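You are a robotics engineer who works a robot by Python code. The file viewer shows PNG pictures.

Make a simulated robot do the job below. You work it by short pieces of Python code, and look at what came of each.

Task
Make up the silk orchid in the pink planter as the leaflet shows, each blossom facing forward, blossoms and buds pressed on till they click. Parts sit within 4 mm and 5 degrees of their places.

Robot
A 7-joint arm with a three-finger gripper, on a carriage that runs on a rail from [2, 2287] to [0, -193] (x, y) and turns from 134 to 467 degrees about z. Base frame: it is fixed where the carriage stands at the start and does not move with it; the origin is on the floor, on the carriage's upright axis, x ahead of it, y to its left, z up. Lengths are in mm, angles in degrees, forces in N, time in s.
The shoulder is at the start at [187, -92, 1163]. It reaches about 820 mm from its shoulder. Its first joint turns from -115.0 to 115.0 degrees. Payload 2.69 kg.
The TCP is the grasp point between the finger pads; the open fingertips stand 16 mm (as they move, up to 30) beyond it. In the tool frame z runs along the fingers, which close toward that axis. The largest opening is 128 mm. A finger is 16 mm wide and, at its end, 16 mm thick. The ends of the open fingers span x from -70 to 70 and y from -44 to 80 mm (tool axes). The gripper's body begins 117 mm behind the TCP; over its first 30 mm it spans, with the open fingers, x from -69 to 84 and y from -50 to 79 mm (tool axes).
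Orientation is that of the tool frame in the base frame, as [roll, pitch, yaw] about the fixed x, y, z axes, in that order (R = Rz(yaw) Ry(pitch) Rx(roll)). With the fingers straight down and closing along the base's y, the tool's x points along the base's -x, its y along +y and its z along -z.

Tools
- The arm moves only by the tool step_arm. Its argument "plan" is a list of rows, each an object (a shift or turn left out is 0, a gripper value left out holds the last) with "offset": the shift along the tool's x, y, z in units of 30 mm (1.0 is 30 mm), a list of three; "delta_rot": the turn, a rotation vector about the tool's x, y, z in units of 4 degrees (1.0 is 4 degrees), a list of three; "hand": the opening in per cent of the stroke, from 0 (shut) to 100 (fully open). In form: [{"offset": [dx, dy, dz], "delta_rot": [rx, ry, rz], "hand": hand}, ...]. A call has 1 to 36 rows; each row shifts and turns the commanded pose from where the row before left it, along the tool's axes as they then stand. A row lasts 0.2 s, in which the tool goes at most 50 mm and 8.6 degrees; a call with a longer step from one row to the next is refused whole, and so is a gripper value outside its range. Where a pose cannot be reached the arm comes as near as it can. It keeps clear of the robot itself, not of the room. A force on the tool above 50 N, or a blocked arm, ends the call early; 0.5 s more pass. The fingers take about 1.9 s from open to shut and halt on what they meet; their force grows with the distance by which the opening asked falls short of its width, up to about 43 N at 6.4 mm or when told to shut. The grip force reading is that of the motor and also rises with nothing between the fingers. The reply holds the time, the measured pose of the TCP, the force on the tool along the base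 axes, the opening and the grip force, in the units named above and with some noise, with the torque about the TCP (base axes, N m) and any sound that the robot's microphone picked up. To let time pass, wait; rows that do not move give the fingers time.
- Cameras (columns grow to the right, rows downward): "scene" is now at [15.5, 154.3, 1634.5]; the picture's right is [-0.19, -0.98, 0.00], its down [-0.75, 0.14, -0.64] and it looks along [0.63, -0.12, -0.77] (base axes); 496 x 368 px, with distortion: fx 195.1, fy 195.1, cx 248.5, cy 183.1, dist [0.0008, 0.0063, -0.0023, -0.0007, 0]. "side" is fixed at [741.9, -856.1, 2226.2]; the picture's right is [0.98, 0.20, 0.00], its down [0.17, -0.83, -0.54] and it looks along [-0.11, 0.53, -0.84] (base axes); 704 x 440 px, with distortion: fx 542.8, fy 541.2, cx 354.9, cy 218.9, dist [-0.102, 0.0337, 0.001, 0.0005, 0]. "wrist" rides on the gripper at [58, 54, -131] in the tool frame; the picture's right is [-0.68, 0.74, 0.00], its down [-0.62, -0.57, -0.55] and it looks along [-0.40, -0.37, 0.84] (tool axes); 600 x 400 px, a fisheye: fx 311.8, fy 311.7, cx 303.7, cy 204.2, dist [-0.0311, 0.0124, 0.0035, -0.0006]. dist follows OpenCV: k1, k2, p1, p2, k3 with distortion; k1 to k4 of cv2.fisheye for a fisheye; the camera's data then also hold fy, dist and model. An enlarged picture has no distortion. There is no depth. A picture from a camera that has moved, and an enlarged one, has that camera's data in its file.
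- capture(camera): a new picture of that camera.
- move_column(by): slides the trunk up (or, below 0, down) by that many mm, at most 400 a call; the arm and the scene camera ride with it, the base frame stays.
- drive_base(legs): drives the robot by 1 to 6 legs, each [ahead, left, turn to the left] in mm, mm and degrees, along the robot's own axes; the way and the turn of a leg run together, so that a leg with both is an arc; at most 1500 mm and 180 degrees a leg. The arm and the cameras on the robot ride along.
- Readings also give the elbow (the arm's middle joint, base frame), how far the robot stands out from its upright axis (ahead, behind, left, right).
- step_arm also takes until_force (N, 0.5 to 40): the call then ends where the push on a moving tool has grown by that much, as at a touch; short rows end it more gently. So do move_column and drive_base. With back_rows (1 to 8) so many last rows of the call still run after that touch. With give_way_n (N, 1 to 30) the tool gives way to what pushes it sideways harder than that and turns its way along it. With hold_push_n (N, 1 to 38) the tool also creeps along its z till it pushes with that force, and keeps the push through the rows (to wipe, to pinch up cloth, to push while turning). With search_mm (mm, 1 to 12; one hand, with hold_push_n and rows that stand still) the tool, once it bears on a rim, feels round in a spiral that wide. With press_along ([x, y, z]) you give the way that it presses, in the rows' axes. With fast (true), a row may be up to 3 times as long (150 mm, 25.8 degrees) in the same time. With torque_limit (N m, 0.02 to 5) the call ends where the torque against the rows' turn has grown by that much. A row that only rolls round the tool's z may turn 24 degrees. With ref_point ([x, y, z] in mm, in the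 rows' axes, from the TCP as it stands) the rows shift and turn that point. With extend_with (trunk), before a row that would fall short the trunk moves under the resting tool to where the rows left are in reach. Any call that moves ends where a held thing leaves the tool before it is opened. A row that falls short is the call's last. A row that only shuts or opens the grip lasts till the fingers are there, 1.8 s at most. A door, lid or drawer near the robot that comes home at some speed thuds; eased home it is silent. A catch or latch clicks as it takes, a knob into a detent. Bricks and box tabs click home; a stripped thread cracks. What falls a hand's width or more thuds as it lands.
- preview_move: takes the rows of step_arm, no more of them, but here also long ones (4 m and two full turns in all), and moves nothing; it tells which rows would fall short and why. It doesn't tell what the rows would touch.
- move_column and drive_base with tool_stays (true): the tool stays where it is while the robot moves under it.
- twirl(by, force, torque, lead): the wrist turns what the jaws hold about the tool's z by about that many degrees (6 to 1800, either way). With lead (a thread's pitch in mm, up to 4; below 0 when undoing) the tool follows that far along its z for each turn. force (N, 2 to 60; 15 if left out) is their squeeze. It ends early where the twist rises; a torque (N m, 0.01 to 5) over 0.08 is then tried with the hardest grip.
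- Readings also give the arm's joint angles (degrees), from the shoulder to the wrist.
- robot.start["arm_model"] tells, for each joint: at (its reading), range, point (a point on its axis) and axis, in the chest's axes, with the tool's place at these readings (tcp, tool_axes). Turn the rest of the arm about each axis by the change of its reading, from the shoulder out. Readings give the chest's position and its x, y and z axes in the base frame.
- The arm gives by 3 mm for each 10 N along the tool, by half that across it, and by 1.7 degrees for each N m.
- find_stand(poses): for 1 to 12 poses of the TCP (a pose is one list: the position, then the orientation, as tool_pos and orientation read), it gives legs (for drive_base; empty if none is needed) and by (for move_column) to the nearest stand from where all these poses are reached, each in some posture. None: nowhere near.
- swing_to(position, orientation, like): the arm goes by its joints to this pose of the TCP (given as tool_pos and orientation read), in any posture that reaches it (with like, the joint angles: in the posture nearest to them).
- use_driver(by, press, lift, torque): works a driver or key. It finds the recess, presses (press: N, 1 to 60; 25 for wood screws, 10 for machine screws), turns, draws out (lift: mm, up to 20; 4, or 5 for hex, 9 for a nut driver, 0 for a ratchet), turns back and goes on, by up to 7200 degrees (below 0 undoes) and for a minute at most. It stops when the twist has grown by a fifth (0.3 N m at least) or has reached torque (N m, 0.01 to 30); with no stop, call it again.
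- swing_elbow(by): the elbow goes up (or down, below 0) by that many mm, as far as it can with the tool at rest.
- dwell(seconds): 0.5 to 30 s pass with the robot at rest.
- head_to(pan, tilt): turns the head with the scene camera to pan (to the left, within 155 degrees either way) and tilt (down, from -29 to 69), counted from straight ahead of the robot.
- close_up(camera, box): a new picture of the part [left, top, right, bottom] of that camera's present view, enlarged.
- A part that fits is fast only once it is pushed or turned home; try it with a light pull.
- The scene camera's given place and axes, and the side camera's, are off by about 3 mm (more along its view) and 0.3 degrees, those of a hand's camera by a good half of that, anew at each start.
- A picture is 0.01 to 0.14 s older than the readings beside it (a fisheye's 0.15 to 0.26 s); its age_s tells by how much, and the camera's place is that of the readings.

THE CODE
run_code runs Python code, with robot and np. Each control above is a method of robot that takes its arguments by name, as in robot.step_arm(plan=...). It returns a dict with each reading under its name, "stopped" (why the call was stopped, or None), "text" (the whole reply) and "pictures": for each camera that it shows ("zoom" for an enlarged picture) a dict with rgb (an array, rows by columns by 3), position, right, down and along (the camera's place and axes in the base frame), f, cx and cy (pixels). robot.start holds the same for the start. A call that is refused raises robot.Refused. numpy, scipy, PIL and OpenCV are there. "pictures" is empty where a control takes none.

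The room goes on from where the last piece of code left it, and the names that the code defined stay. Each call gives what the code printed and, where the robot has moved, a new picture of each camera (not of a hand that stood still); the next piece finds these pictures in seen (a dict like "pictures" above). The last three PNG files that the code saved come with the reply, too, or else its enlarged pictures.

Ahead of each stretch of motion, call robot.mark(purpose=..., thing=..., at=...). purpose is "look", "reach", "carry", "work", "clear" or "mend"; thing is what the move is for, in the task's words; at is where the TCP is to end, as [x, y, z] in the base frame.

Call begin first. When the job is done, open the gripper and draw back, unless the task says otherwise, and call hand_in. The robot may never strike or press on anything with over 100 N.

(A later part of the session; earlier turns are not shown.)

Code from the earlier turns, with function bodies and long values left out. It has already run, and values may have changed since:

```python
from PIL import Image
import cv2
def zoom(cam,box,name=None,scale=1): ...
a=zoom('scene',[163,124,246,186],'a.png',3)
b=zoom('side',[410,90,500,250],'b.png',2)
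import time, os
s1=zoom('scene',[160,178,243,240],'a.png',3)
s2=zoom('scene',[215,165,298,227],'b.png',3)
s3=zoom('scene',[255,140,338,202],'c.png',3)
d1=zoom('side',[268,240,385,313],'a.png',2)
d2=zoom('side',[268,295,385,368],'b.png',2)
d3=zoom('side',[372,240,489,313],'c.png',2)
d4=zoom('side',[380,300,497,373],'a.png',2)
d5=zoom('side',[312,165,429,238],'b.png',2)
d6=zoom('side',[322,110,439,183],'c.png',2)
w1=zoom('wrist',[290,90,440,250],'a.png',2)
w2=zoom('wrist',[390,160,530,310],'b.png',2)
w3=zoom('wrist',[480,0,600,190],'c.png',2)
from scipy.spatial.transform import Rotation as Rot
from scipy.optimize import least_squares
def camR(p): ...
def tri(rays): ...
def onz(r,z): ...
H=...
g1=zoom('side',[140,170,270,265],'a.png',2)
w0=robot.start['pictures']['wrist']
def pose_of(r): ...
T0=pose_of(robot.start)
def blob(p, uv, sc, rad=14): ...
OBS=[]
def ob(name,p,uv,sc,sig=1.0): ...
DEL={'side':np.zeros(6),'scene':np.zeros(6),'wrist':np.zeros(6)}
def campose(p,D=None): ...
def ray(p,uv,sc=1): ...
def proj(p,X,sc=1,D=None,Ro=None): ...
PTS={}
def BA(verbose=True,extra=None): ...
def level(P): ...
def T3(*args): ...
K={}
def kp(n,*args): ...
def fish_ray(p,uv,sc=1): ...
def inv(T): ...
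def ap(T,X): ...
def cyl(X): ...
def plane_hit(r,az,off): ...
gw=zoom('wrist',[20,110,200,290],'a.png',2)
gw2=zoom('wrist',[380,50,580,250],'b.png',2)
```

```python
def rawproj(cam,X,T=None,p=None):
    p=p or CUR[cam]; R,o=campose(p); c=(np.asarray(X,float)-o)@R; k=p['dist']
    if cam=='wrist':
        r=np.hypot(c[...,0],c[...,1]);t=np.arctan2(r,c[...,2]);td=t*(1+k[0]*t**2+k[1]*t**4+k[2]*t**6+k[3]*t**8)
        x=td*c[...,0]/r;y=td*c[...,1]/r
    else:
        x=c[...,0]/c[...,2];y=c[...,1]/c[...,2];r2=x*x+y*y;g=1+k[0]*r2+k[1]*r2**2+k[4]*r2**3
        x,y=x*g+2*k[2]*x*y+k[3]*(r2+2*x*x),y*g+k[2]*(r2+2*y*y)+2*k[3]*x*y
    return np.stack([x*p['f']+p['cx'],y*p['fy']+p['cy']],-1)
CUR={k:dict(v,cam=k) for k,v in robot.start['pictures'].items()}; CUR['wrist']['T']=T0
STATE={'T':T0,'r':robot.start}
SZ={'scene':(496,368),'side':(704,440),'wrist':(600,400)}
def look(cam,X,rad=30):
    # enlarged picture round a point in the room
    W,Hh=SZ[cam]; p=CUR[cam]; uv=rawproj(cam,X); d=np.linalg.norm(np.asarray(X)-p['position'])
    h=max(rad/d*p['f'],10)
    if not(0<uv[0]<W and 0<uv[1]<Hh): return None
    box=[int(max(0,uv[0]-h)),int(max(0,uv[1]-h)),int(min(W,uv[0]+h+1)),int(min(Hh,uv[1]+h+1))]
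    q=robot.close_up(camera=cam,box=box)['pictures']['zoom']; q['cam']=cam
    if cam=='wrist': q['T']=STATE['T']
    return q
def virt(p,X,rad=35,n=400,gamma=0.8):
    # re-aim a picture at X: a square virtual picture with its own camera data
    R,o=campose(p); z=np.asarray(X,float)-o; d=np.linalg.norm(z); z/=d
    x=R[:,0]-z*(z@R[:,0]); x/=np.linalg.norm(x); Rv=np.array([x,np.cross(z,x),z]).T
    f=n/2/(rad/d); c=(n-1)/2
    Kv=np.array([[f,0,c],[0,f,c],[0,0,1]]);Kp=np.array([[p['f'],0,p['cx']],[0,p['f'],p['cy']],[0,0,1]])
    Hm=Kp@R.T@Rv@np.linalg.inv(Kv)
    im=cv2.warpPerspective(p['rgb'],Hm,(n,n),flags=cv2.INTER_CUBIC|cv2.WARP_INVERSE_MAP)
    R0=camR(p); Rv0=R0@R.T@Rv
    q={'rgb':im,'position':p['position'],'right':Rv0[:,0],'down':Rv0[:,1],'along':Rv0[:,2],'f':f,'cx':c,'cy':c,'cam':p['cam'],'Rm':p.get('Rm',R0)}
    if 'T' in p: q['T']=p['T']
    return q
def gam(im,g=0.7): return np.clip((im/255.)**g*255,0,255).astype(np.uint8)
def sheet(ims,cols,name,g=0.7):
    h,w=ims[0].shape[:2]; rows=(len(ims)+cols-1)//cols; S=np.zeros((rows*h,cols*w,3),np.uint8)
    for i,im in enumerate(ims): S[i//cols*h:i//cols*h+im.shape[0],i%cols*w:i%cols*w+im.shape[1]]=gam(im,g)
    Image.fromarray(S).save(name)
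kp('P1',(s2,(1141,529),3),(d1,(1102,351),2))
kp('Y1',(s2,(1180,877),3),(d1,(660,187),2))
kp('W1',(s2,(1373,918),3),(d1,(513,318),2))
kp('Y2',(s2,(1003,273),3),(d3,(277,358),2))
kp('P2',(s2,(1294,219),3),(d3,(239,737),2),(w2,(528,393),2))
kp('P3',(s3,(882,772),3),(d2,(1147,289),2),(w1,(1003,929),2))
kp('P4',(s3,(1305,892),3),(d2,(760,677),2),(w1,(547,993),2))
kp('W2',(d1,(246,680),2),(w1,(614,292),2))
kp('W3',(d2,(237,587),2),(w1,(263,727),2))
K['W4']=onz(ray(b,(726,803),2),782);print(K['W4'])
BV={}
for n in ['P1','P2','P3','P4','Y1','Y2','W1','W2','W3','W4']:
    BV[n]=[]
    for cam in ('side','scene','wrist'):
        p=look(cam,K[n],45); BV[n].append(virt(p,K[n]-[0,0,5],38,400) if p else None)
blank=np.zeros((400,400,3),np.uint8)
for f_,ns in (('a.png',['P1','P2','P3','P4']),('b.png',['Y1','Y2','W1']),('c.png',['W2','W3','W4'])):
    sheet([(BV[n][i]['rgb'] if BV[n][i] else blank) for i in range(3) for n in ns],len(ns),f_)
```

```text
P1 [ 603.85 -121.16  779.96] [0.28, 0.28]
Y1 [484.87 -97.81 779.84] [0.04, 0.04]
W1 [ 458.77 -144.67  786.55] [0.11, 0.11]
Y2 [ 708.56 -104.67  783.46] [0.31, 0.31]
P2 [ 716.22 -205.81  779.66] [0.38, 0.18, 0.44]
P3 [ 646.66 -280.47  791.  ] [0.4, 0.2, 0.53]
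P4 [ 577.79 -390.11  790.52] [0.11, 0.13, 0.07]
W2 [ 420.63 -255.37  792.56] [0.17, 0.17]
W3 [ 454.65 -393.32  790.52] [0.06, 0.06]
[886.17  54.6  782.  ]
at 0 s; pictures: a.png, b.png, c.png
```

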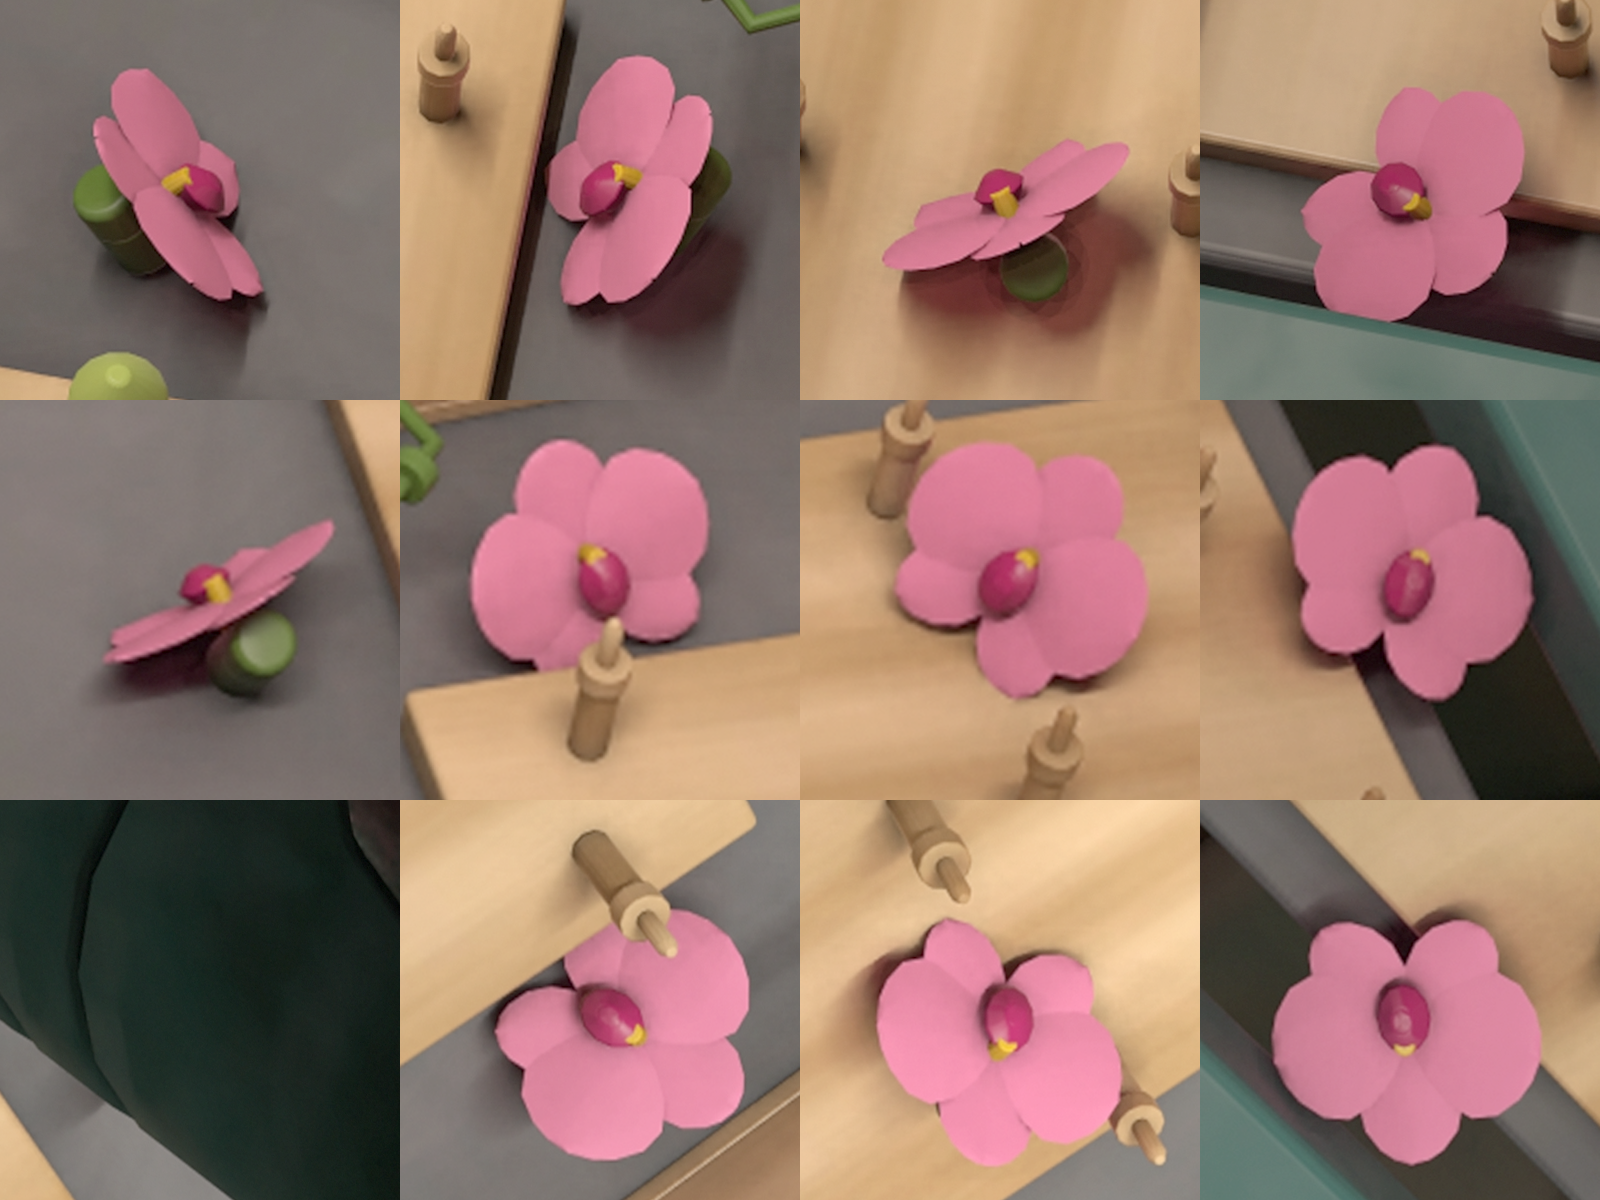

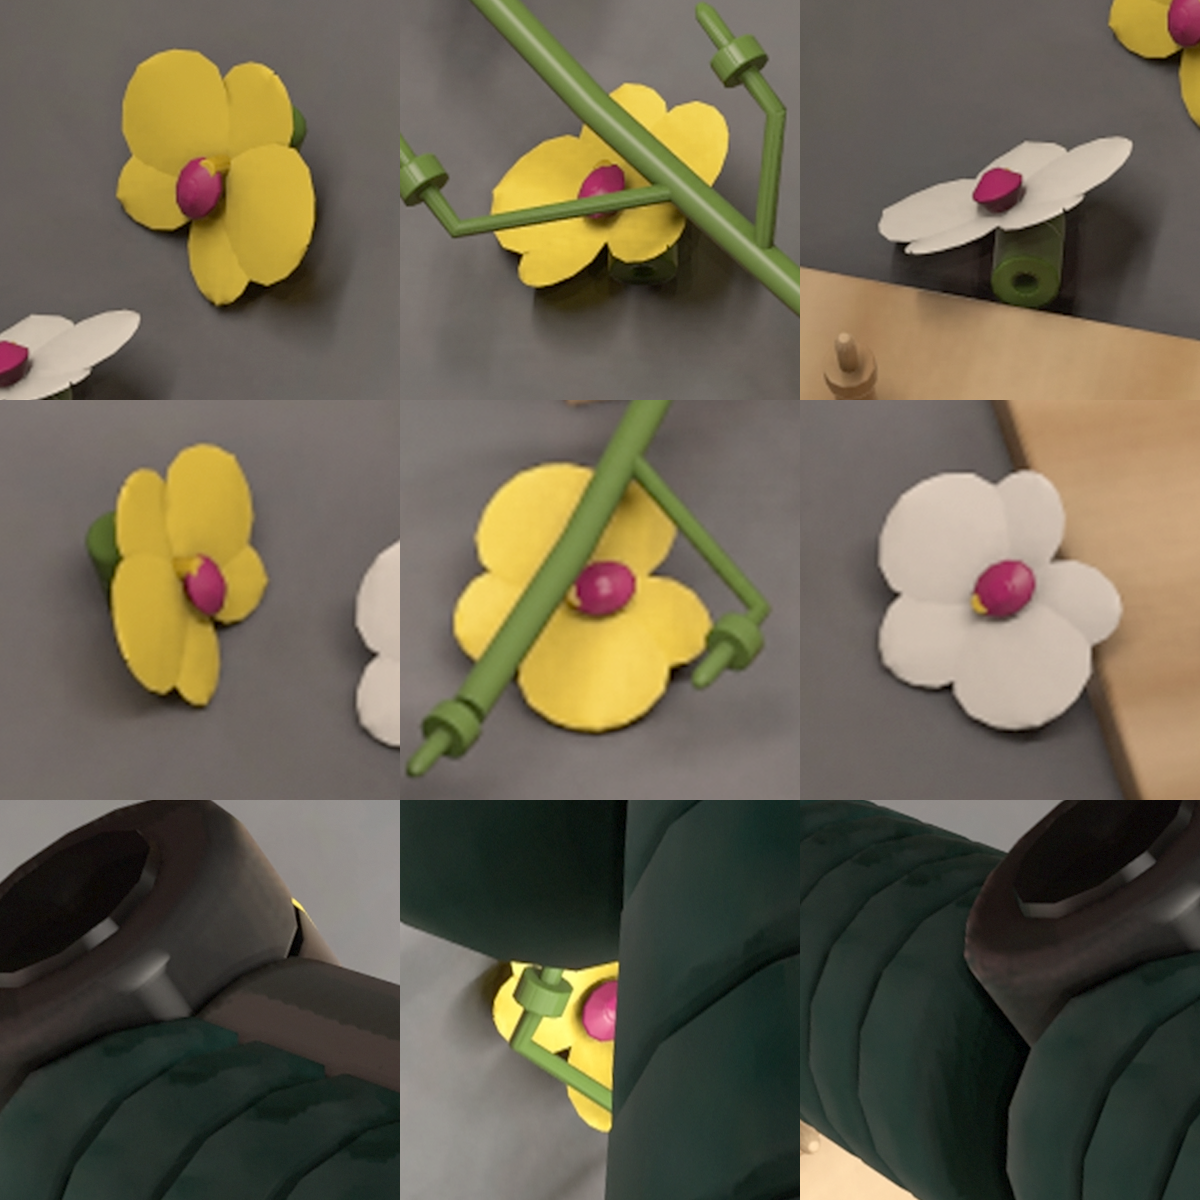

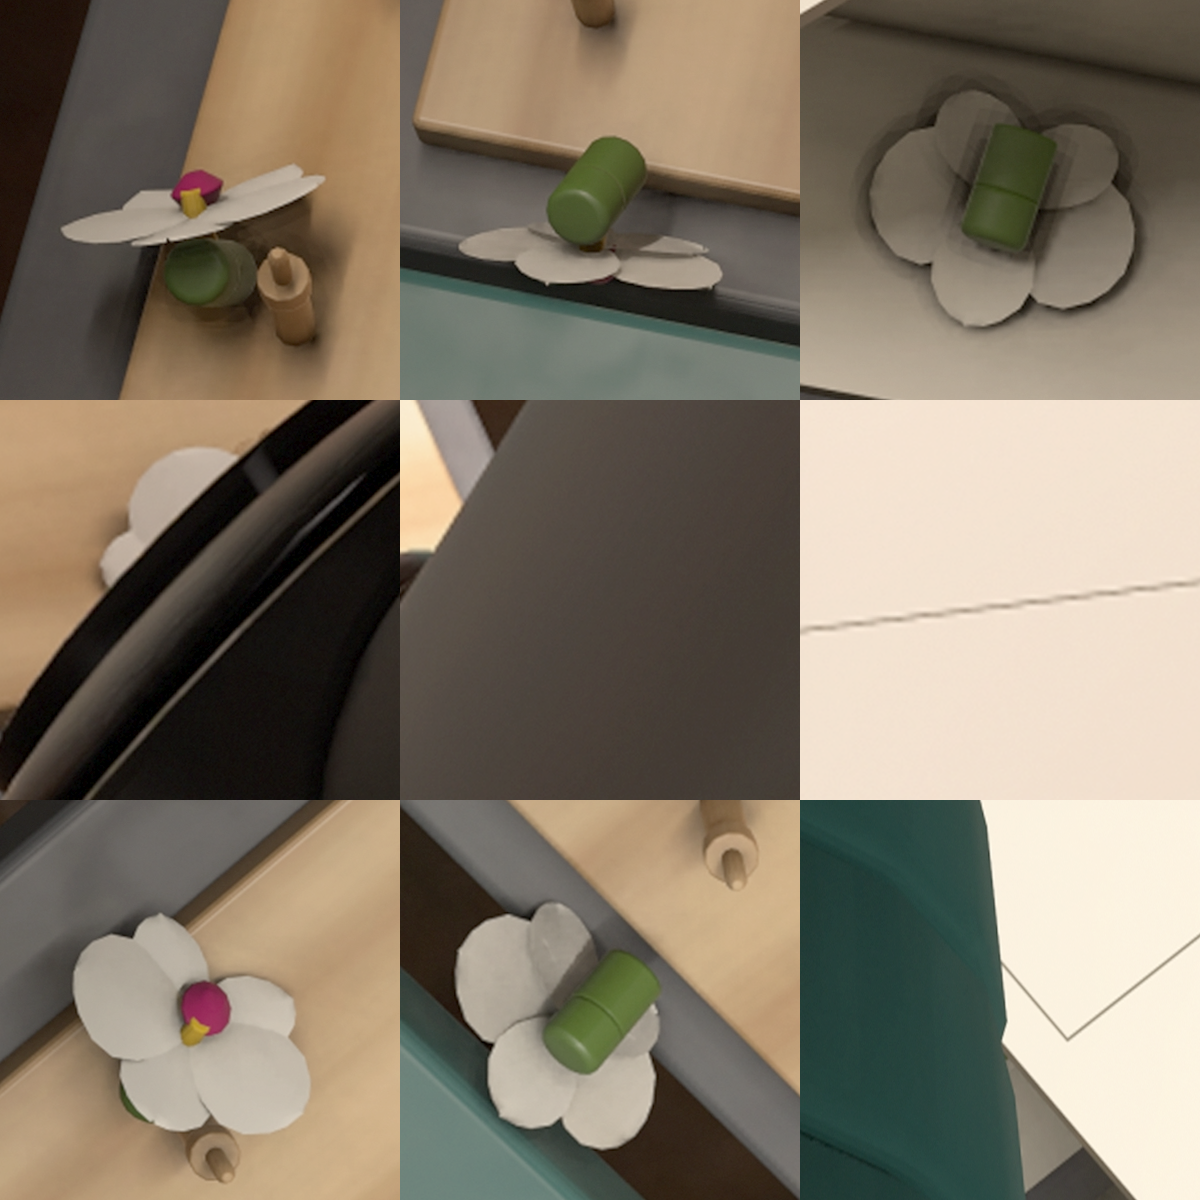

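```python
from scipy.spatial import ConvexHull
from scipy import ndimage as ndi
def circ(n): t=np.arange(n)*2*np.pi/n; return np.cos(t),np.sin(t)
def basis(z):
    z=np.asarray(z,float);z=z/np.linalg.norm(z);x=np.cross(z,[1,0,0] if abs(z[0])<.9 else [0,1,0]);x/=np.linalg.norm(x);return x,np.cross(z,x),z
def cylp(A,B,r,r2=None,n=20):
    A=np.asarray(A,float);B=np.asarray(B,float);x,y,z=basis(B-A);c,s=circ(n);ring=np.outer(c,x)+np.outer(s,y)
    return np.r_[A+r*ring,B+(r if r2 is None else r2)*ring]
_sph=np.array([[np.cos(a_)*np.cos(b_),np.sin(a_)*np.cos(b_),np.sin(b_)] for b_ in np.radians([-67.5,-45,-22.5,0,22.5,45,67.5]) for a_ in np.arange(16)*np.pi/8]+[[0,0,1],[0,0,-1]])
def ell(C,rad,R=np.eye(3)): return np.asarray(C,float)+(_sph*rad)@R.T
# blossom frame: origin hub bottom, z up the hub, x forward
BP=dict(rh=6.4,Lh=22,x0=10,z0=13,tilt=0, dt=12,at=12,bt=9.5,ct=0,xt=0, pl=12,dl=12.5,al=13,bl=12.5,cl=8,xl=1, ps=-52,ds=12,as_=12,bs=8,cs=0,xs=0, lx=6,lz=-3.5,la=4,lb=4.6,lc=6.2)
def blossom(P=None):
    P=P or BP
    Rf=Rot.from_euler('y',-P['tilt'],degrees=True).as_matrix();C=np.array([P['x0'],0,P['z0']]);c,s=circ(24);pet=[]
    for ang,d,a_,b_,cone,xo in [(90,P['dt'],P['at'],P['bt'],P['ct'],P['xt']),(P['pl'],P['dl'],P['al'],P['bl'],P['cl'],P['xl']),(180-P['pl'],P['dl'],P['al'],P['bl'],P['cl'],P['xl']),(P['ps'],P['ds'],P['as_'],P['bs'],P['cs'],P['xs']),(180-P['ps'],P['ds'],P['as_'],P['bs'],P['cs'],P['xs'])]:
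        an=np.radians(ang);cn=np.radians(cone);u=np.array([np.sin(cn),np.cos(an)*np.cos(cn),np.sin(an)*np.cos(cn)]);v=np.array([0,-np.sin(an),np.cos(an)])
        E=np.array([xo,0,0])+np.outer(d+a_*c,u)+np.outer(b_*s,v)
        pet.append(C+np.r_[E+[.3,0,0],E-[.3,0,0]]@Rf.T)
    lip=C+ell([P['lx'],0,P['lz']],[P['la'],P['lb'],P['lc']])@Rf.T
    hub=np.r_[cylp([0,0,0],[0,0,P['Lh']-1],P['rh']),cylp([0,0,0],[0,0,P['Lh']],P['rh']-1)]
    return {'pet':pet,'lip':[lip],'hub':[hub]}
def hull2(uv):
    i=cv2.convexHull(uv.astype(np.float32),returnPoints=False).ravel(); return uv[i]
def sdpoly(q,poly):
    e=np.roll(poly,-1,0)-poly;L=np.linalg.norm(e,axis=1);ok=L>1e-6;e=e[ok]/L[ok,None];pp=poly[ok]
    n=np.stack([e[:,1],-e[:,0]],1)
    if ((poly.mean(0)-pp)*n).sum()>0:n=-n
    return (q@n.T-(pp*n).sum(1)).max(1)
def sdunion(q,polys): return np.min([sdpoly(q,pl) for pl in polys],0)
def se3(v):
    T=np.eye(4);T[:3,:3]=Rot.from_rotvec(np.radians(v[3:6])).as_matrix();T[:3,3]=v[:3];return T
def frame(o,x,z):
    z=np.asarray(z,float);z=z/np.linalg.norm(z);x=np.asarray(x,float);x=x-z*(x@z);x/=np.linalg.norm(x);T=np.eye(4);T[:3,:3]=np.array([x,np.cross(z,x),z]).T;T[:3,3]=o;return T
def draw(p,prims,T=np.eye(4),im=None,col=(0,255,255),sc=1):
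    if im is None: im=cv2.resize(p['rgb'],None,fx=sc,fy=sc,interpolation=cv2.INTER_CUBIC) if sc!=1 else p['rgb'].copy()
    Ro=campose(p)
    for pr in prims:
        X=ap(T,pr)
        if ((X-Ro[1])@Ro[0][:,2]).min()<5: continue
        h=hull2(proj(p,X,sc,Ro=Ro)); cv2.polylines(im,[np.round(h*8).astype(np.int32)],True,col,1,cv2.LINE_AA,3)
    return im
def hsv(p): return cv2.cvtColor(cv2.GaussianBlur(p['rgb'],(0,0),1.0).astype(np.float32)/255,cv2.COLOR_RGB2HSV)
for n,i,pts in [('P1',0,[(150,110),(205,190),(100,195),(130,250),(300,300)]),('P3',1,[(180,90),(208,185),(50,300)]),('P3',2,[(130,220),(208,215),(50,350)]),('Y1',0,[(170,100),(198,188),(60,60)]),('W1',1,[(140,140),(350,100),(60,300)]),('W3',2,[(100,170),(200,210),(50,350),(350,100),(200,100)]),('W4',0,[(100,200),(200,180),(100,350),(60,200)]),('W2',0,[(110,228),(195,268),(60,100),(350,100)])]:
    h=hsv(BV[n][i]);print(n,i,[h[y,x].round(2).tolist() for x,y in pts])
```

```text
P1 0 [[346.739990234375, 0.5400000214576721, 0.6899999976158142], [343.2699890136719, 0.7799999713897705, 0.5299999713897705], [78.30999755859375, 0.6700000166893005, 0.3499999940395355], [42.86000061035156, 0.6700000166893005, 0.07999999821186066], [25.0, 0.14000000059604645, 0.33000001311302185]]
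P3 1 [[346.19000244140625, 0.5400000214576721, 0.8199999928474426], [340.9800109863281, 0.8299999833106995, 0.5799999833106995], [28.510000228881836, 0.49000000953674316, 0.800000011920929]]
P3 2 [[344.0, 0.5199999809265137, 0.9100000262260437], [340.1400146484375, 0.8100000023841858, 0.6700000166893005], [30.8700008392334, 0.47999998927116394, 0.8399999737739563]]
Y1 0 [[44.189998626708984, 0.8299999833106995, 0.699999988079071], [342.6000061035156, 0.7900000214576721, 0.5], [26.670000076293945, 0.12999999523162842, 0.2800000011920929]]
W1 1 [[26.149999618530273, 0.20000000298023224, 0.75], [30.0, 0.49000000953674316, 0.699999988079071], [16.360000610351562, 0.14000000059604645, 0.30000001192092896]]
W3 2 [[37.2400016784668, 0.1899999976158142, 0.6100000143051147], [80.4000015258789, 0.6800000071525574, 0.28999999165534973], [157.13999938964844, 0.20999999344348907, 0.38999998569488525], [32.86000061035156, 0.4399999976158142, 0.75], [37.5, 0.11999999731779099, 0.25999999046325684]]
W4 0 [[36.0, 0.33000001311302185, 0.30000001192092896], [73.04000091552734, 0.5099999904632568, 0.18000000715255737], [32.310001373291016, 0.25999999046325684, 0.6000000238418579], [38.81999969482422, 0.3499999940395355, 0.1899999976158142]]
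W2 0 [[31.8700008392334, 0.2199999988079071, 0.5600000023841858], [75.79000091552734, 0.6299999952316284, 0.11999999731779099], [18.0, 0.7099999785423279, 0.05000000074505806], [29.639999389648438, 0.5799999833106995, 0.5600000023841858]]
at 0 s; pictures: none, as the robot has not moved
```

```python
def masks(p,colr,seed=None):
    h=hsv(p);Hh,S,V=h[...,0],h[...,1],h[...,2]
    red=((Hh>322)|(Hh<2))
    lip=red&(S>0.69)&(V>0.2)
    if colr=='P': pet=red&(S>0.36)&(V>0.4)
    elif colr=='Y': pet=(Hh>36)&(Hh<58)&(S>0.66)&(V>0.38)
    else: pet=(Hh>18)&(Hh<52)&(S<0.31)&(V>0.43)
    colm=(Hh>36)&(Hh<56)&(S>0.7)&(V>0.3)&(ndi.distance_transform_edt(~lip)<p['rgb'].shape[0]*0.06) if lip.any() else lip
    hub=(Hh>60)&(Hh<125)&(S>0.42)&(V>0.06)
    k=np.ones((3,3),bool)
    def big(m,n=1):
        m=ndi.binary_opening(m,k,iterations=2);l,c=ndi.label(m)
        if c==0: return m
        sz=ndi.sum(m,l,range(1,c+1));return np.isin(l,1+np.where(sz>=sz.max()*(1 if n==1 else .15))[0])
    lip=ndi.binary_fill_holes(big(lip));fl=ndi.binary_fill_holes(ndi.binary_closing(big(pet|lip|colm,2),k,iterations=2));hub=ndi.binary_fill_holes(big(hub))
    return {'fl':fl,'lip':lip,'hub':hub}
def contour(p,m,step=4,srch=3):
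    cs,_=cv2.findContours(m.astype(np.uint8),cv2.RETR_EXTERNAL,cv2.CHAIN_APPROX_NONE)
    if not cs: return np.zeros((0,2))
    q=np.concatenate([c[::step,0] for c in cs]).astype(float)
    sm=ndi.gaussian_filter(m.astype(float),2.5);gy,gx=np.gradient(sm)
    n=-np.stack([ndi.map_coordinates(gx,q[:,::-1].T,order=1),ndi.map_coordinates(gy,q[:,::-1].T,order=1)],1);n/=np.linalg.norm(n,axis=1,keepdims=True)+1e-9
    im=cv2.GaussianBlur(p['rgb'].astype(np.float32),(0,0),0.8);t=np.arange(-srch-1,srch+1.01,.5)
    Q=q[:,None]+n[:,None]*t[None,:,None]
    v=np.stack([ndi.map_coordinates(im[...,c],[Q[...,1],Q[...,0]],order=1,mode='nearest') for c in range(3)],-1)
    g=np.linalg.norm(v[:,4:]-v[:,:-4],axis=-1);tt=t[2:-2];g=g**4
    q=q+n*((g*tt).sum(1)/(g.sum(1)+1e-9))[:,None]
    Hh,W=m.shape;ok=(q[:,0]>4)&(q[:,1]>4)&(q[:,0]<W-5)&(q[:,1]<Hh-5)
    return q[ok]
def prep(p,colr):
    m=masks(p,colr);return {'p':p,'m':m,'fl':contour(p,m['fl']),'lip':contour(p,m['lip']),'hub':contour(p,m['hub']),'Ro':campose(p)}
def bres(T,v,M,wl=0.5):
    p=v['p'];Ro=v['Ro'];pol={k:[hull2(proj(p,ap(T,x),Ro=Ro)) for x in M[k]] for k in M}
    mm=np.linalg.norm(T[:3,3]-Ro[1])/p['f'];front=(Ro[1]-T[:3,3])@T[:3,0]>0;r=[]
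    if len(v['fl']):
        a_=sdunion(v['fl'],pol['pet']+pol['lip'])
        if not front: b_=sdunion(v['fl'],pol['hub']); a_=np.where((a_<0)&(np.abs(b_)<np.abs(a_)),b_,a_)
        r.append(a_)
    if len(v['lip']): r.append(wl*sdunion(v['lip'],pol['lip']))
    if len(v['hub']):
        a_=sdunion(v['hub'],pol['hub'])
        if front: b_=sdunion(v['hub'],pol['pet']); a_=np.where((a_<0)&(np.abs(b_)<np.abs(a_)),b_,a_)
        r.append(a_)
    return np.concatenate(r)*mm/v.get('sig',0.3)
def fitpose(T,views,M,res=bres,nfev=40):
    C=np.eye(4);C[:3,3]=[6,0,12]
    g=lambda x:T@C@se3(x)@inv(C)
    s=least_squares(lambda x:np.concatenate([res(g(x),v,M) for v in views]),np.zeros(6),loss='cauchy',f_scale=1.5,diff_step=None,x_scale=[1,1,1,3,3,3],max_nfev=nfev)
    return g(s.x),s.cost/len(s.fun),s
use={'P1':[0,1],'P2':[0,1,2],'P3':[0,1,2],'P4':[0,1,2],'Y1':[0,1],'Y2':[0,1],'W1':[0,1],'W2':[0,2],'W3':[0,2]}
VW={n:[prep(BV[n][i],n[0]) for i in use[n]] for n in use}
for v in VW['Y2']: v['hub']=np.zeros((0,2))
M=blossom();TB={}
init={'P1':([.75,.45,.5],[-.4,-.25,.85]),'P2':([-.7,.2,.65],[.65,.1,.7]),'P3':([-.35,.7,.55],[.2,-.55,.8]),'P4':([-.5,.2,.8],[.7,-.4,.5]),'Y1':([-.4,-.6,.65],[.4,.5,.7]),'Y2':([-.5,.1,.85],[-.1,1,-.2]),'W1':([-.5,.3,.8],[-.2,.85,-.4]),'W2':([-.3,.8,.5],[-.1,-.5,.85]),'W3':([.3,-.7,-.6],[-.4,-.6,.6])}
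t0=time.time()
for n in use:
    best=None
    rng=np.random.default_rng(0)
    for it in range(6):
        T=frame([0,0,0],*init[n]);
        if it: T=T@se3(np.r_[0,0,0,rng.normal(0,15,3)])
        T[:3,3]=K[n]-T[:3,:3]@([0,0,11] if n=='W3' else [16,0,9.5])
        T,c,s=fitpose(T,VW[n],M,nfev=25)
        if best is None or c<best[1]: best=(T,c)
    TB[n]=best[0];print(n,round(best[1],3),best[0][:3,3],best[0][:3,0],best[0][:3,2],round(time.time()-t0))
```

```text
P1 2.314 [ 600.97 -124.76  762.62] [0.63 0.36 0.69] [-0.67 -0.19  0.72] 4
P2 2.433 [ 721.01 -207.11  763.97] [-0.72 -0.08  0.69] [0.65 0.27 0.71] 9
P3 1.516 [ 650.74 -282.37  775.86] [-0.52  0.51  0.69] [ 0.32 -0.63  0.71] 14
P4 1.598 [ 576.04 -385.03  774.8 ] [-0.42  0.05  0.91] [ 0.76 -0.53  0.38] 18
Y1 1.968 [487.07 -95.62 763.12] [-0.42 -0.54  0.73] [0.44 0.58 0.69] 21
Y2 2.73 [ 716.91 -115.99  771.72] [-0.58  0.19  0.79] [ 0.02  0.97 -0.22] 23
W1 1.969 [ 467.66 -160.49  776.84] [-0.43  0.44  0.79] [-0.16  0.82 -0.54] 26
W2 1.851 [ 425.2  -258.19  775.75] [-0.35  0.64  0.68] [ 0.09 -0.7   0.71] 29
W3 1.986 [ 455.12 -385.11  782.78] [ 0.12 -0.76 -0.64] [-0.09 -0.65  0.75] 32
at 0 s; pictures: none, as the robot has not moved
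```

```python
keys=[k for k in BP if k not in('dt','dl','ds')] 
keys=list(BP.keys()); BP0=dict(BP)
names=[n for n in use if n!='Y2']
def joint(nfev=25):
    global BP,M
    C=np.eye(4);C[:3,3]=[6,0,12]
    x0=np.r_[[BP[k] for k in keys],np.zeros(6*len(names))]
    def un(x):
        P=dict(zip(keys,x[:len(keys)]));return P,{n:TB[n]@C@se3(x[len(keys)+6*i:len(keys)+6*i+6])@inv(C) for i,n in enumerate(names)}
    def f(x):
        P,Ts=un(x);M=blossom(P)
        return np.concatenate([bres(Ts[n],v,M) for n in names for v in VW[n]]+[[(P[k]-BP0[k])/8 for k in keys],[P['xt']*10]])
    L=[sum(len(bres(TB[n],v,M)) for v in VW[n]) for n in names];Sp=np.zeros((sum(L)+len(keys)+1,len(x0)));Sp[:,:len(keys)]=1;o=0
    for i,l in enumerate(L): Sp[o:o+l,len(keys)+6*i:len(keys)+6*i+6]=1;o+=l
    s=least_squares(f,x0,loss='cauchy',f_scale=2,jac_sparsity=Sp,x_scale='jac',max_nfev=nfev)
    BP,Ts=un(s.x);TB.update(Ts);M=blossom(BP);print(s.cost/len(s.fun),{k:round(float(v),1) for k,v in BP.items()})
t0=time.time();joint(40);print(time.time()-t0)
for n in use: 
    TB[n],c,s=fitpose(TB[n],VW[n],M);print(n,round(c,3),TB[n][:3,3],TB[n][:3,0],TB[n][:3,2])
def bdraw(p,T,M=None,sc=1):
    M=M or blossom();im=draw(p,M['pet'],T,sc=sc);draw(p,M['lip'],T,im,(0,0,255),sc);draw(p,M['hub'],T,im,(255,255,0),sc);return im
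sheet([bdraw(v['p'],TB[n]) for n in ['P1','P3','W1','W3','P4'] for v in VW[n]],4,'a.png')
```

```text
1.5591251486730895 {'rh': 5.7, 'Lh': 26.0, 'x0': 9.8, 'z0': 12.9, 'tilt': -1.9, 'dt': 13.1, 'at': 12.4, 'bt': 10.1, 'ct': 3.8, 'xt': 0.7, 'pl': 11.1, 'dl': 13.1, 'al': 12.9, 'bl': 14.4, 'cl': 6.6, 'xl': 0.5, 'ps': -52.2, 'ds': 13.6, 'as_': 11.6, 'bs': 8.1, 'cs': 3.8, 'xs': 0.2, 'lx': 5.5, 'lz': -3.7, 'la': 2.0, 'lb': 5.1, 'lc': 5.5}
45.72444128990173
P1 1.539 [ 600.35 -125.46  763.26] [0.67 0.37 0.64] [-0.64 -0.13  0.76]
P2 1.581 [ 722.23 -207.59  763.68] [-0.77 -0.09  0.63] [0.58 0.32 0.75]
P3 0.463 [ 651.92 -283.14  775.63] [-0.53  0.57  0.63] [ 0.23 -0.61  0.75]
P4 0.456 [ 577.27 -384.82  774.56] [-0.47 -0.    0.88] [ 0.74 -0.55  0.39]
Y1 0.866 [487.96 -94.28 763.29] [-0.47 -0.6   0.65] [0.4  0.51 0.76]
Y2 2.208 [ 716.7  -117.03  772.81] [-0.57  0.22  0.79] [ 0.01  0.97 -0.26]
W1 1.057 [ 465.48 -160.29  782.87] [-0.44  0.6   0.67] [-0.05  0.73 -0.69]
W2 0.977 [ 425.34 -259.37  776.25] [-0.35  0.7   0.63] [ 0.05 -0.65  0.75]
W3 1.482 [ 456.45 -386.31  777.73] [ 0.06 -0.87 -0.49] [-0.12 -0.5   0.86]
at 0 s; pictures: a.png
```

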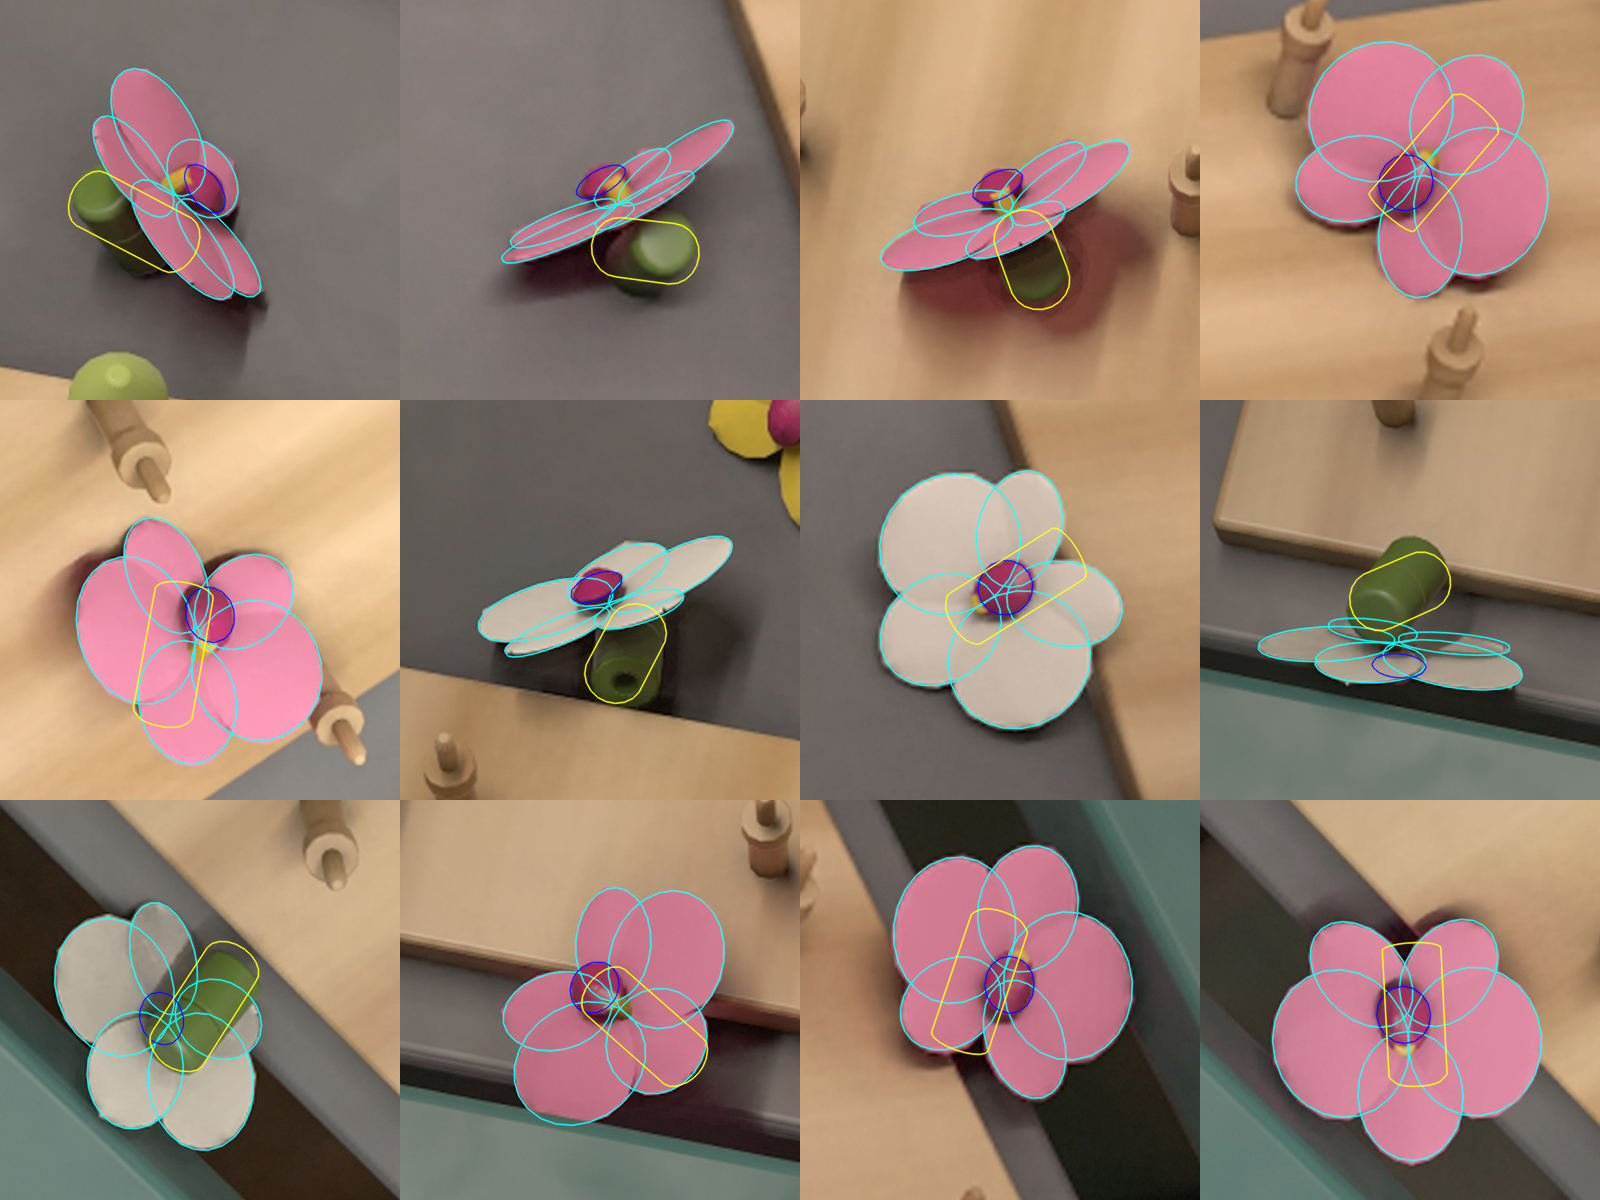

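```python
def TF(P):
    T=np.eye(4);T[:3,:3]=Rot.from_euler('y',-P['tilt'],degrees=True).as_matrix();T[:3,3]=[P['x0'],0,P['z0']];return T
FLW={n:TB[n]@TF(BP) for n in TB}
X,e=T3((BV['P1'][0],(100,192),1),(BV['P1'][1],(266,243),1));print('P1 top',e,ap(inv(FLW['P1']),X))
X,e=T3((BV['W3'][0],(177,210),1),(BV['W3'][2],(174,245),1));print('W3 top',e,ap(inv(FLW['W3']),X))
def symhit(n,p,uv):
    o,d=ray(p,uv);Ti=inv(FLW[n]);o=ap(Ti,o);d=Ti[:3,:3]@d;return o-d*o[1]/d[1]
print(symhit('P1',BV['P1'][0],(100,192)),symhit('P1',BV['P1'][0],(142,252)),symhit('W1',BV['W1'][0],(225,281)),symhit('W2',BV['W2'][0],(195,268)))
BP.update(rh=6.3,Lh=22,tilt=20,x0=12,z0=15,la=3.3,lb=4.6,lc=6.2)
BP0=dict(BP);M=blossom(BP)
for n in TB: TB[n]=FLW[n]@inv(TF(BP))
joint(60)
for n in use: 
    TB[n],c,s=fitpose(TB[n],VW[n],M);print(n,round(c,3),TB[n][:3,3],TB[n][:3,0],TB[n][:3,2])
sheet([bdraw(v['p'],TB[n]) for n in ['P1','P3','W1','W3','W2'] for v in VW[n]]+[bdraw(VW['P2'][0]['p'],TB['P2'])],4,'a.png')
```

```text
P1 top [0.14, 0.14] [-7.8  -0.01 11.93]
W3 top [0.23, 0.23] [-8.1  -0.25 10.29]
[-7.66  0.   11.93] [-15.13   0.    -9.7 ] [-12.91   0.    -7.79] [-6.88  0.   11.24]
1.2566556513514668 {'rh': 5.6, 'Lh': 25.3, 'x0': 11.8, 'z0': 14.9, 'tilt': 19.6, 'dt': 13.5, 'at': 12.4, 'bt': 10.0, 'ct': 4.0, 'xt': 0.3, 'pl': 11.5, 'dl': 13.7, 'al': 12.3, 'bl': 14.4, 'cl': 6.4, 'xl': 0.3, 'ps': -52.2, 'ds': 14.7, 'as_': 10.3, 'bs': 8.0, 'cs': 5.4, 'xs': -0.0, 'lx': 5.6, 'lz': -3.6, 'la': 2.0, 'lb': 5.1, 'lc': 5.5}
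P1 1.347 [ 593.37 -128.4   761.52] [0.87 0.39 0.3 ] [-0.33  0.03  0.94]
P2 1.505 [ 729.66 -205.74  762.11] [-0.93 -0.21  0.29] [0.23 0.26 0.94]
P3 0.382 [ 656.42 -289.3   774.02] [-0.58  0.76  0.29] [ 0.01 -0.35  0.94]
P4 0.412 [ 583.2  -386.77  769.91] [-0.72  0.21  0.67] [ 0.5  -0.51  0.7 ]
Y1 0.735 [492.73 -88.31 761.66] [-0.59 -0.75  0.31] [0.19 0.24 0.95]
Y2 2.058 [ 720.58 -115.15  766.53] [-0.53 -0.16  0.83] [-0.21  0.98  0.06]
W1 0.906 [ 468.17 -161.89  776.08] [-0.39  0.29  0.88] [-0.21  0.9  -0.39]
W2 0.714 [ 427.94 -266.55  774.61] [-0.34  0.9   0.29] [-0.09 -0.34  0.94]
W3 1.039 [ 455.68 -382.22  783.22] [ 0.1  -0.63 -0.77] [-0.1  -0.78  0.62]
at 0 s; pictures: a.png
```

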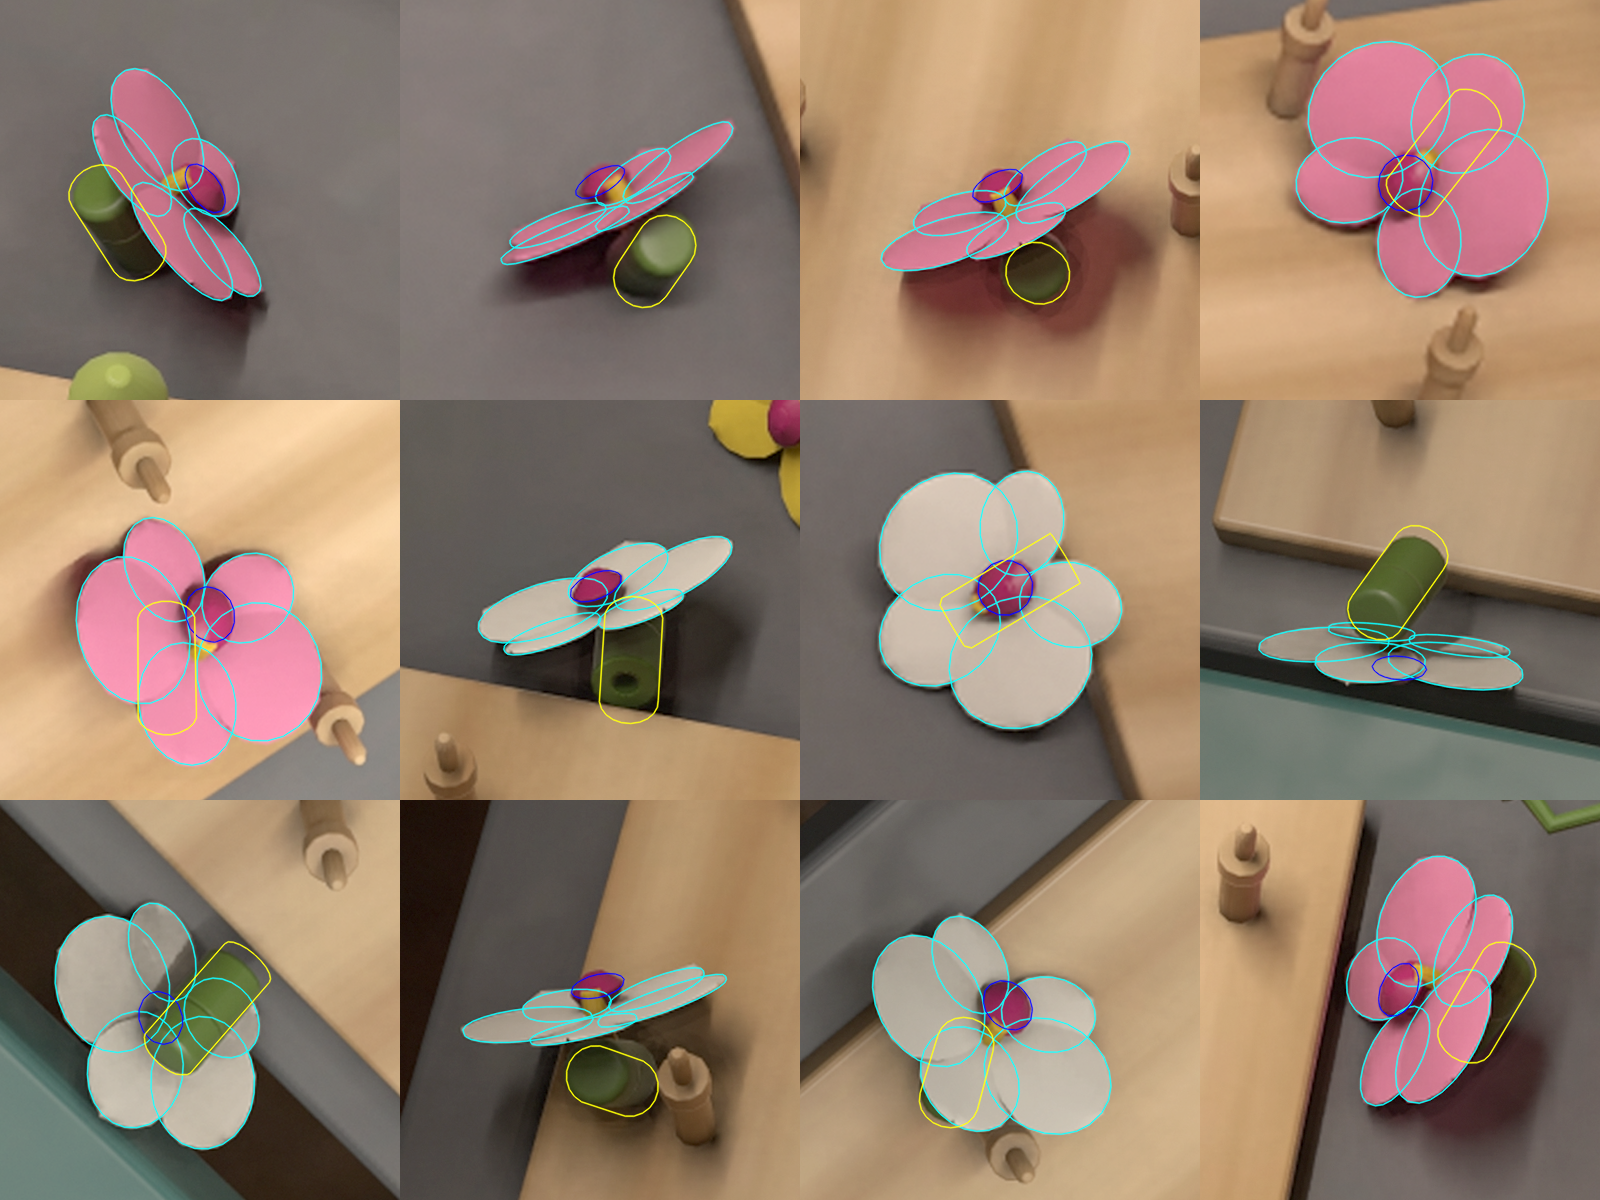

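```python
from scipy.interpolate import CubicSpline
AM=robot.start['arm_model'];AP=np.array(AM['point']);AA=np.array(AM['axis']);AA/=np.linalg.norm(AA,axis=1,keepdims=True);AQ=np.array(AM['at']);AR=np.array(AM['range'])
TM=np.eye(4);TM[:3,:3]=np.array(AM['tool_axes']).T;TM[:3,3]=AM['tcp']
def rodr(a,t):
    Kx=np.array([[0,-a[2],a[1]],[a[2],0,-a[0]],[-a[1],a[0],0]]);return np.eye(3)+np.sin(t)*Kx+(1-np.cos(t))*Kx@Kx
def chest(r=None):
    r=r or STATE['r'];C=np.eye(4);C[:3,:3]=np.array(r['chest axes']).T;C[:3,3]=r['chest position'];return C
def fk(q,C=None):
    T=chest() if C is None else C;P=[];A=[]
    for i in range(7):
        P.append(ap(T,AP[i]));A.append(T[:3,:3]@AA[i]);E=np.eye(4);E[:3,:3]=rodr(AA[i],np.radians(q[i]-AQ[i]));E[:3,3]=AP[i]-E[:3,:3]@AP[i];T=T@E
    return T@TM,np.array(P),np.array(A)
def rv(R): return cv2.Rodrigues(np.ascontiguousarray(R))[0].ravel()
def ik(T,q0,C=None,it=80,marg=3):
    q=np.array(q0,float);lo=AR[:,0]+marg;hi=AR[:,1]-marg;lo=lo.copy();lo[3]=22
    for k in range(it):
        F,P,A=fk(q,C);e=np.r_[T[:3,3]-F[:3,3],200*rv(T[:3,:3]@F[:3,:3].T)]
        if np.linalg.norm(e)<0.2: break
        J=np.r_[np.cross(A,F[:3,3]-P).T,200*A.T];w=np.ones(7)
        for _ in range(2):
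            Jw=J*w;dq=w*(Jw.T@np.linalg.solve(Jw@Jw.T+100*np.eye(6),e));dq=np.degrees(dq)
            w=np.where(((q<=lo)&(dq<0))|((q>=hi)&(dq>0)),0,w)
        q=np.clip(q+dq*min(1,20/(np.abs(dq).max()+1e-9)),lo,hi)
    return q,np.linalg.norm(e)
def down(p,yaw=0):
    T=np.eye(4);T[:3,:3]=Rot.from_euler('z',yaw,degrees=True).as_matrix()@np.diag([-1.,1,-1]);T[:3,3]=p;return T
def shift(T,d=(0,0,0),t=(0,0,0)):
    T=T.copy();T[:3,3]+=np.asarray(d,float)+T[:3,:3]@np.asarray(t,float);return T
def ang(Ta,Tb): return np.degrees(np.linalg.norm(rv(Ta[:3,:3].T@Tb[:3,:3])))
def lerp(Ta,Tb,s):
    T=np.eye(4);T[:3,3]=Ta[:3,3]*(1-s)+Tb[:3,3]*s;T[:3,:3]=Ta[:3,:3]@cv2.Rodrigues(s*rv(Ta[:3,:3].T@Tb[:3,:3]))[0];return T
def dense(Ws,blend=40):
    # waypoints with rounded corners -> dense poses and the waypoint parameter
    L=[max(np.linalg.norm(b_[:3,3]-a_[:3,3]),ang(a_,b_)*3,1e-3) for a_,b_ in zip(Ws,Ws[1:])];n=len(L)
    bl=[0]+[min(blend if np.isscalar(blend) else blend[i],L[i]*.5,L[i+1]*.5) for i in range(n-1)]+[0];out=[];par=[]
    for i in range(n):
        s0=bl[i]/L[i];s1=1-bl[i+1]/L[i]
        for s in np.linspace(s0,s1,max(2,int((s1-s0)*L[i]/2)+1)): out.append(lerp(Ws[i],Ws[i+1],s));par.append(i+s)
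        if i<n-1 and bl[i+1]>0:
            s2=bl[i+1]/L[i+1];A_=lerp(Ws[i],Ws[i+1],s1);B_=lerp(Ws[i+1],Ws[i+2],s2)
            for s in np.linspace(0,1,max(4,int(bl[i+1])))[1:-1]:
                out.append(lerp(lerp(A_,Ws[i+1],s),lerp(Ws[i+1],B_,s),s));par.append(i+s1+s*(1-s1+s2))
    return out,np.array(par)
def timed(Ws,v=40,w=7.5,blend=40,v0=0.35,v1=0.25):
    D,par=dense(Ws,blend);vs=np.broadcast_to(v,len(Ws)-1)
    dt=np.array([max(np.linalg.norm(b_[:3,3]-a_[:3,3])/vs[min(int((pa+pb)/2),len(vs)-1)],ang(a_,b_)/w,1e-6) for a_,b_,pa,pb in zip(D,D[1:],par,par[1:])])
    s=np.r_[0,np.cumsum(dt)];sm=(s[1:]+s[:-1])/2
    sp=np.minimum(1,np.minimum(np.sqrt(v0**2+0.7*sm),np.sqrt(v1**2+0.5*(s[-1]-sm))))
    t=np.r_[0,np.cumsum(dt/sp)];n=max(1,int(np.ceil(t[-1])));out=[];pp=[]
    for tk in np.linspace(0,t[-1],n+1)[1:]:
        i=min(np.searchsorted(t,tk)-1,len(D)-2);f=(tk-t[i])/(t[i+1]-t[i]);out.append(lerp(D[i],D[i+1],f));pp.append(par[i]+f*(par[i+1]-par[i]))
    return out,np.array(pp)
def torows(Ts,T):
    rows=[]
    for N in Ts:
        rows.append({'offset':(T[:3,:3].T@(N[:3,3]-T[:3,3])/30).tolist(),'delta_rot':(np.degrees(rv(T[:3,:3].T@N[:3,:3]))/4).tolist()});T=N
    return rows
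LOG=[]
def upd(r,show=True):
    STATE['r']=r;STATE['T']=pose_of(r);LOG.append({k:v for k,v in r.items() if k!='pictures'})
    for k,p in r.get('pictures',{}).items():
        if k in SZ:
            CUR[k]=dict(p,cam=k)
            if k=='wrist':CUR[k]['T']=STATE['T']
    if show:
        std={'stopped','text','time_s','tool_pos','orientation','force','ft_torque','finger_gap','gripper_force','joint angles','elbow','trunk travel left (down, up)','robot x, y, heading','stands out','chest position','chest axes','head pan, tilt','pictures'}
        print('t',r['time_s'],'pos',r['tool_pos'],'ori',r['orientation'],'F',r['force'],'M',r['ft_torque'],'gap',r['finger_gap'],'gf',r['gripper_force'],'q',r['joint angles'],'stop',r['stopped'],{k:v for k,v in r.items() if k not in std} or '')
    return r
def fresh():
    for c in SZ:
        p=robot.capture(camera=c)['pictures'][c];CUR[c]=dict(p,cam=c)
    CUR['wrist']['T']=STATE['T']
def pct(g): return float(np.clip(g/128*100,0,100))
def plan(Ws,gap=None,gap_at=0,still=0,**kw):
    Ts,pp=timed([STATE['T']]+list(Ws),**kw);rows=torows(Ts,STATE['T'])
    if gap is not None:
        i=min(np.searchsorted(pp,gap_at),len(rows)-1);rows[i]['hand']=pct(gap)
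    return rows+[{'offset':[0,0,0]} for _ in range(still)]
def prev(Ws,**kw):
    Ts,pp=timed([STATE['T']]+list(Ws),**kw)
    if len(Ts)>36: Ts=[Ts[i] for i in np.unique(np.linspace(0,len(Ts)-1,36).round().astype(int))]
    r=robot.preview_move(plan=torows(Ts,STATE['T']));print(len(pp),'rows:',r['text']);return r
def go(Ws,gap=None,gap_at=0,still=0,opts={},show=True,**kw):
    rows=plan(Ws,gap,gap_at,still,**kw)
    while rows:
        n=len(rows) if len(rows)<=36 else min(36,(len(rows)+1)//2)
        r=upd(robot.step_arm(plan=rows[:n],**opts),show);rows=rows[n:]
        if r['stopped']: print('STOPPED',r['text']);break
    if show: print('   err',STATE['T'][:3,3]-Ws[-1][:3,3],round(ang(STATE['T'],Ws[-1]),2))
    return r
def mark(p,t,T): robot.mark(purpose=p,thing=t,at=[float(x) for x in (T[:3,3] if np.ndim(T)==2 else T)])
print(fk(robot.start['joint angles'])[0])
S1=down([410,-170,1040],0);S2=down([480,70,990],0);S3=down([465,290,950],-15);S4=down([434.3,407,885],-30)
r=prev([S1,S2,S3,S4],blend=100);print(r.keys())
```

```text
[[  -1.     -0.      0.    288.37]
 [  -0.      1.      0.   -287.73]
 [  -0.      0.     -1.   1144.03]
 [   0.      0.      0.      1.  ]]
22 rows: every row is in reach
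dict_keys(['stopped', 'text', 'every row is in reach', 'pictures'])
at 0 s; pictures: scene, wrist, side
```

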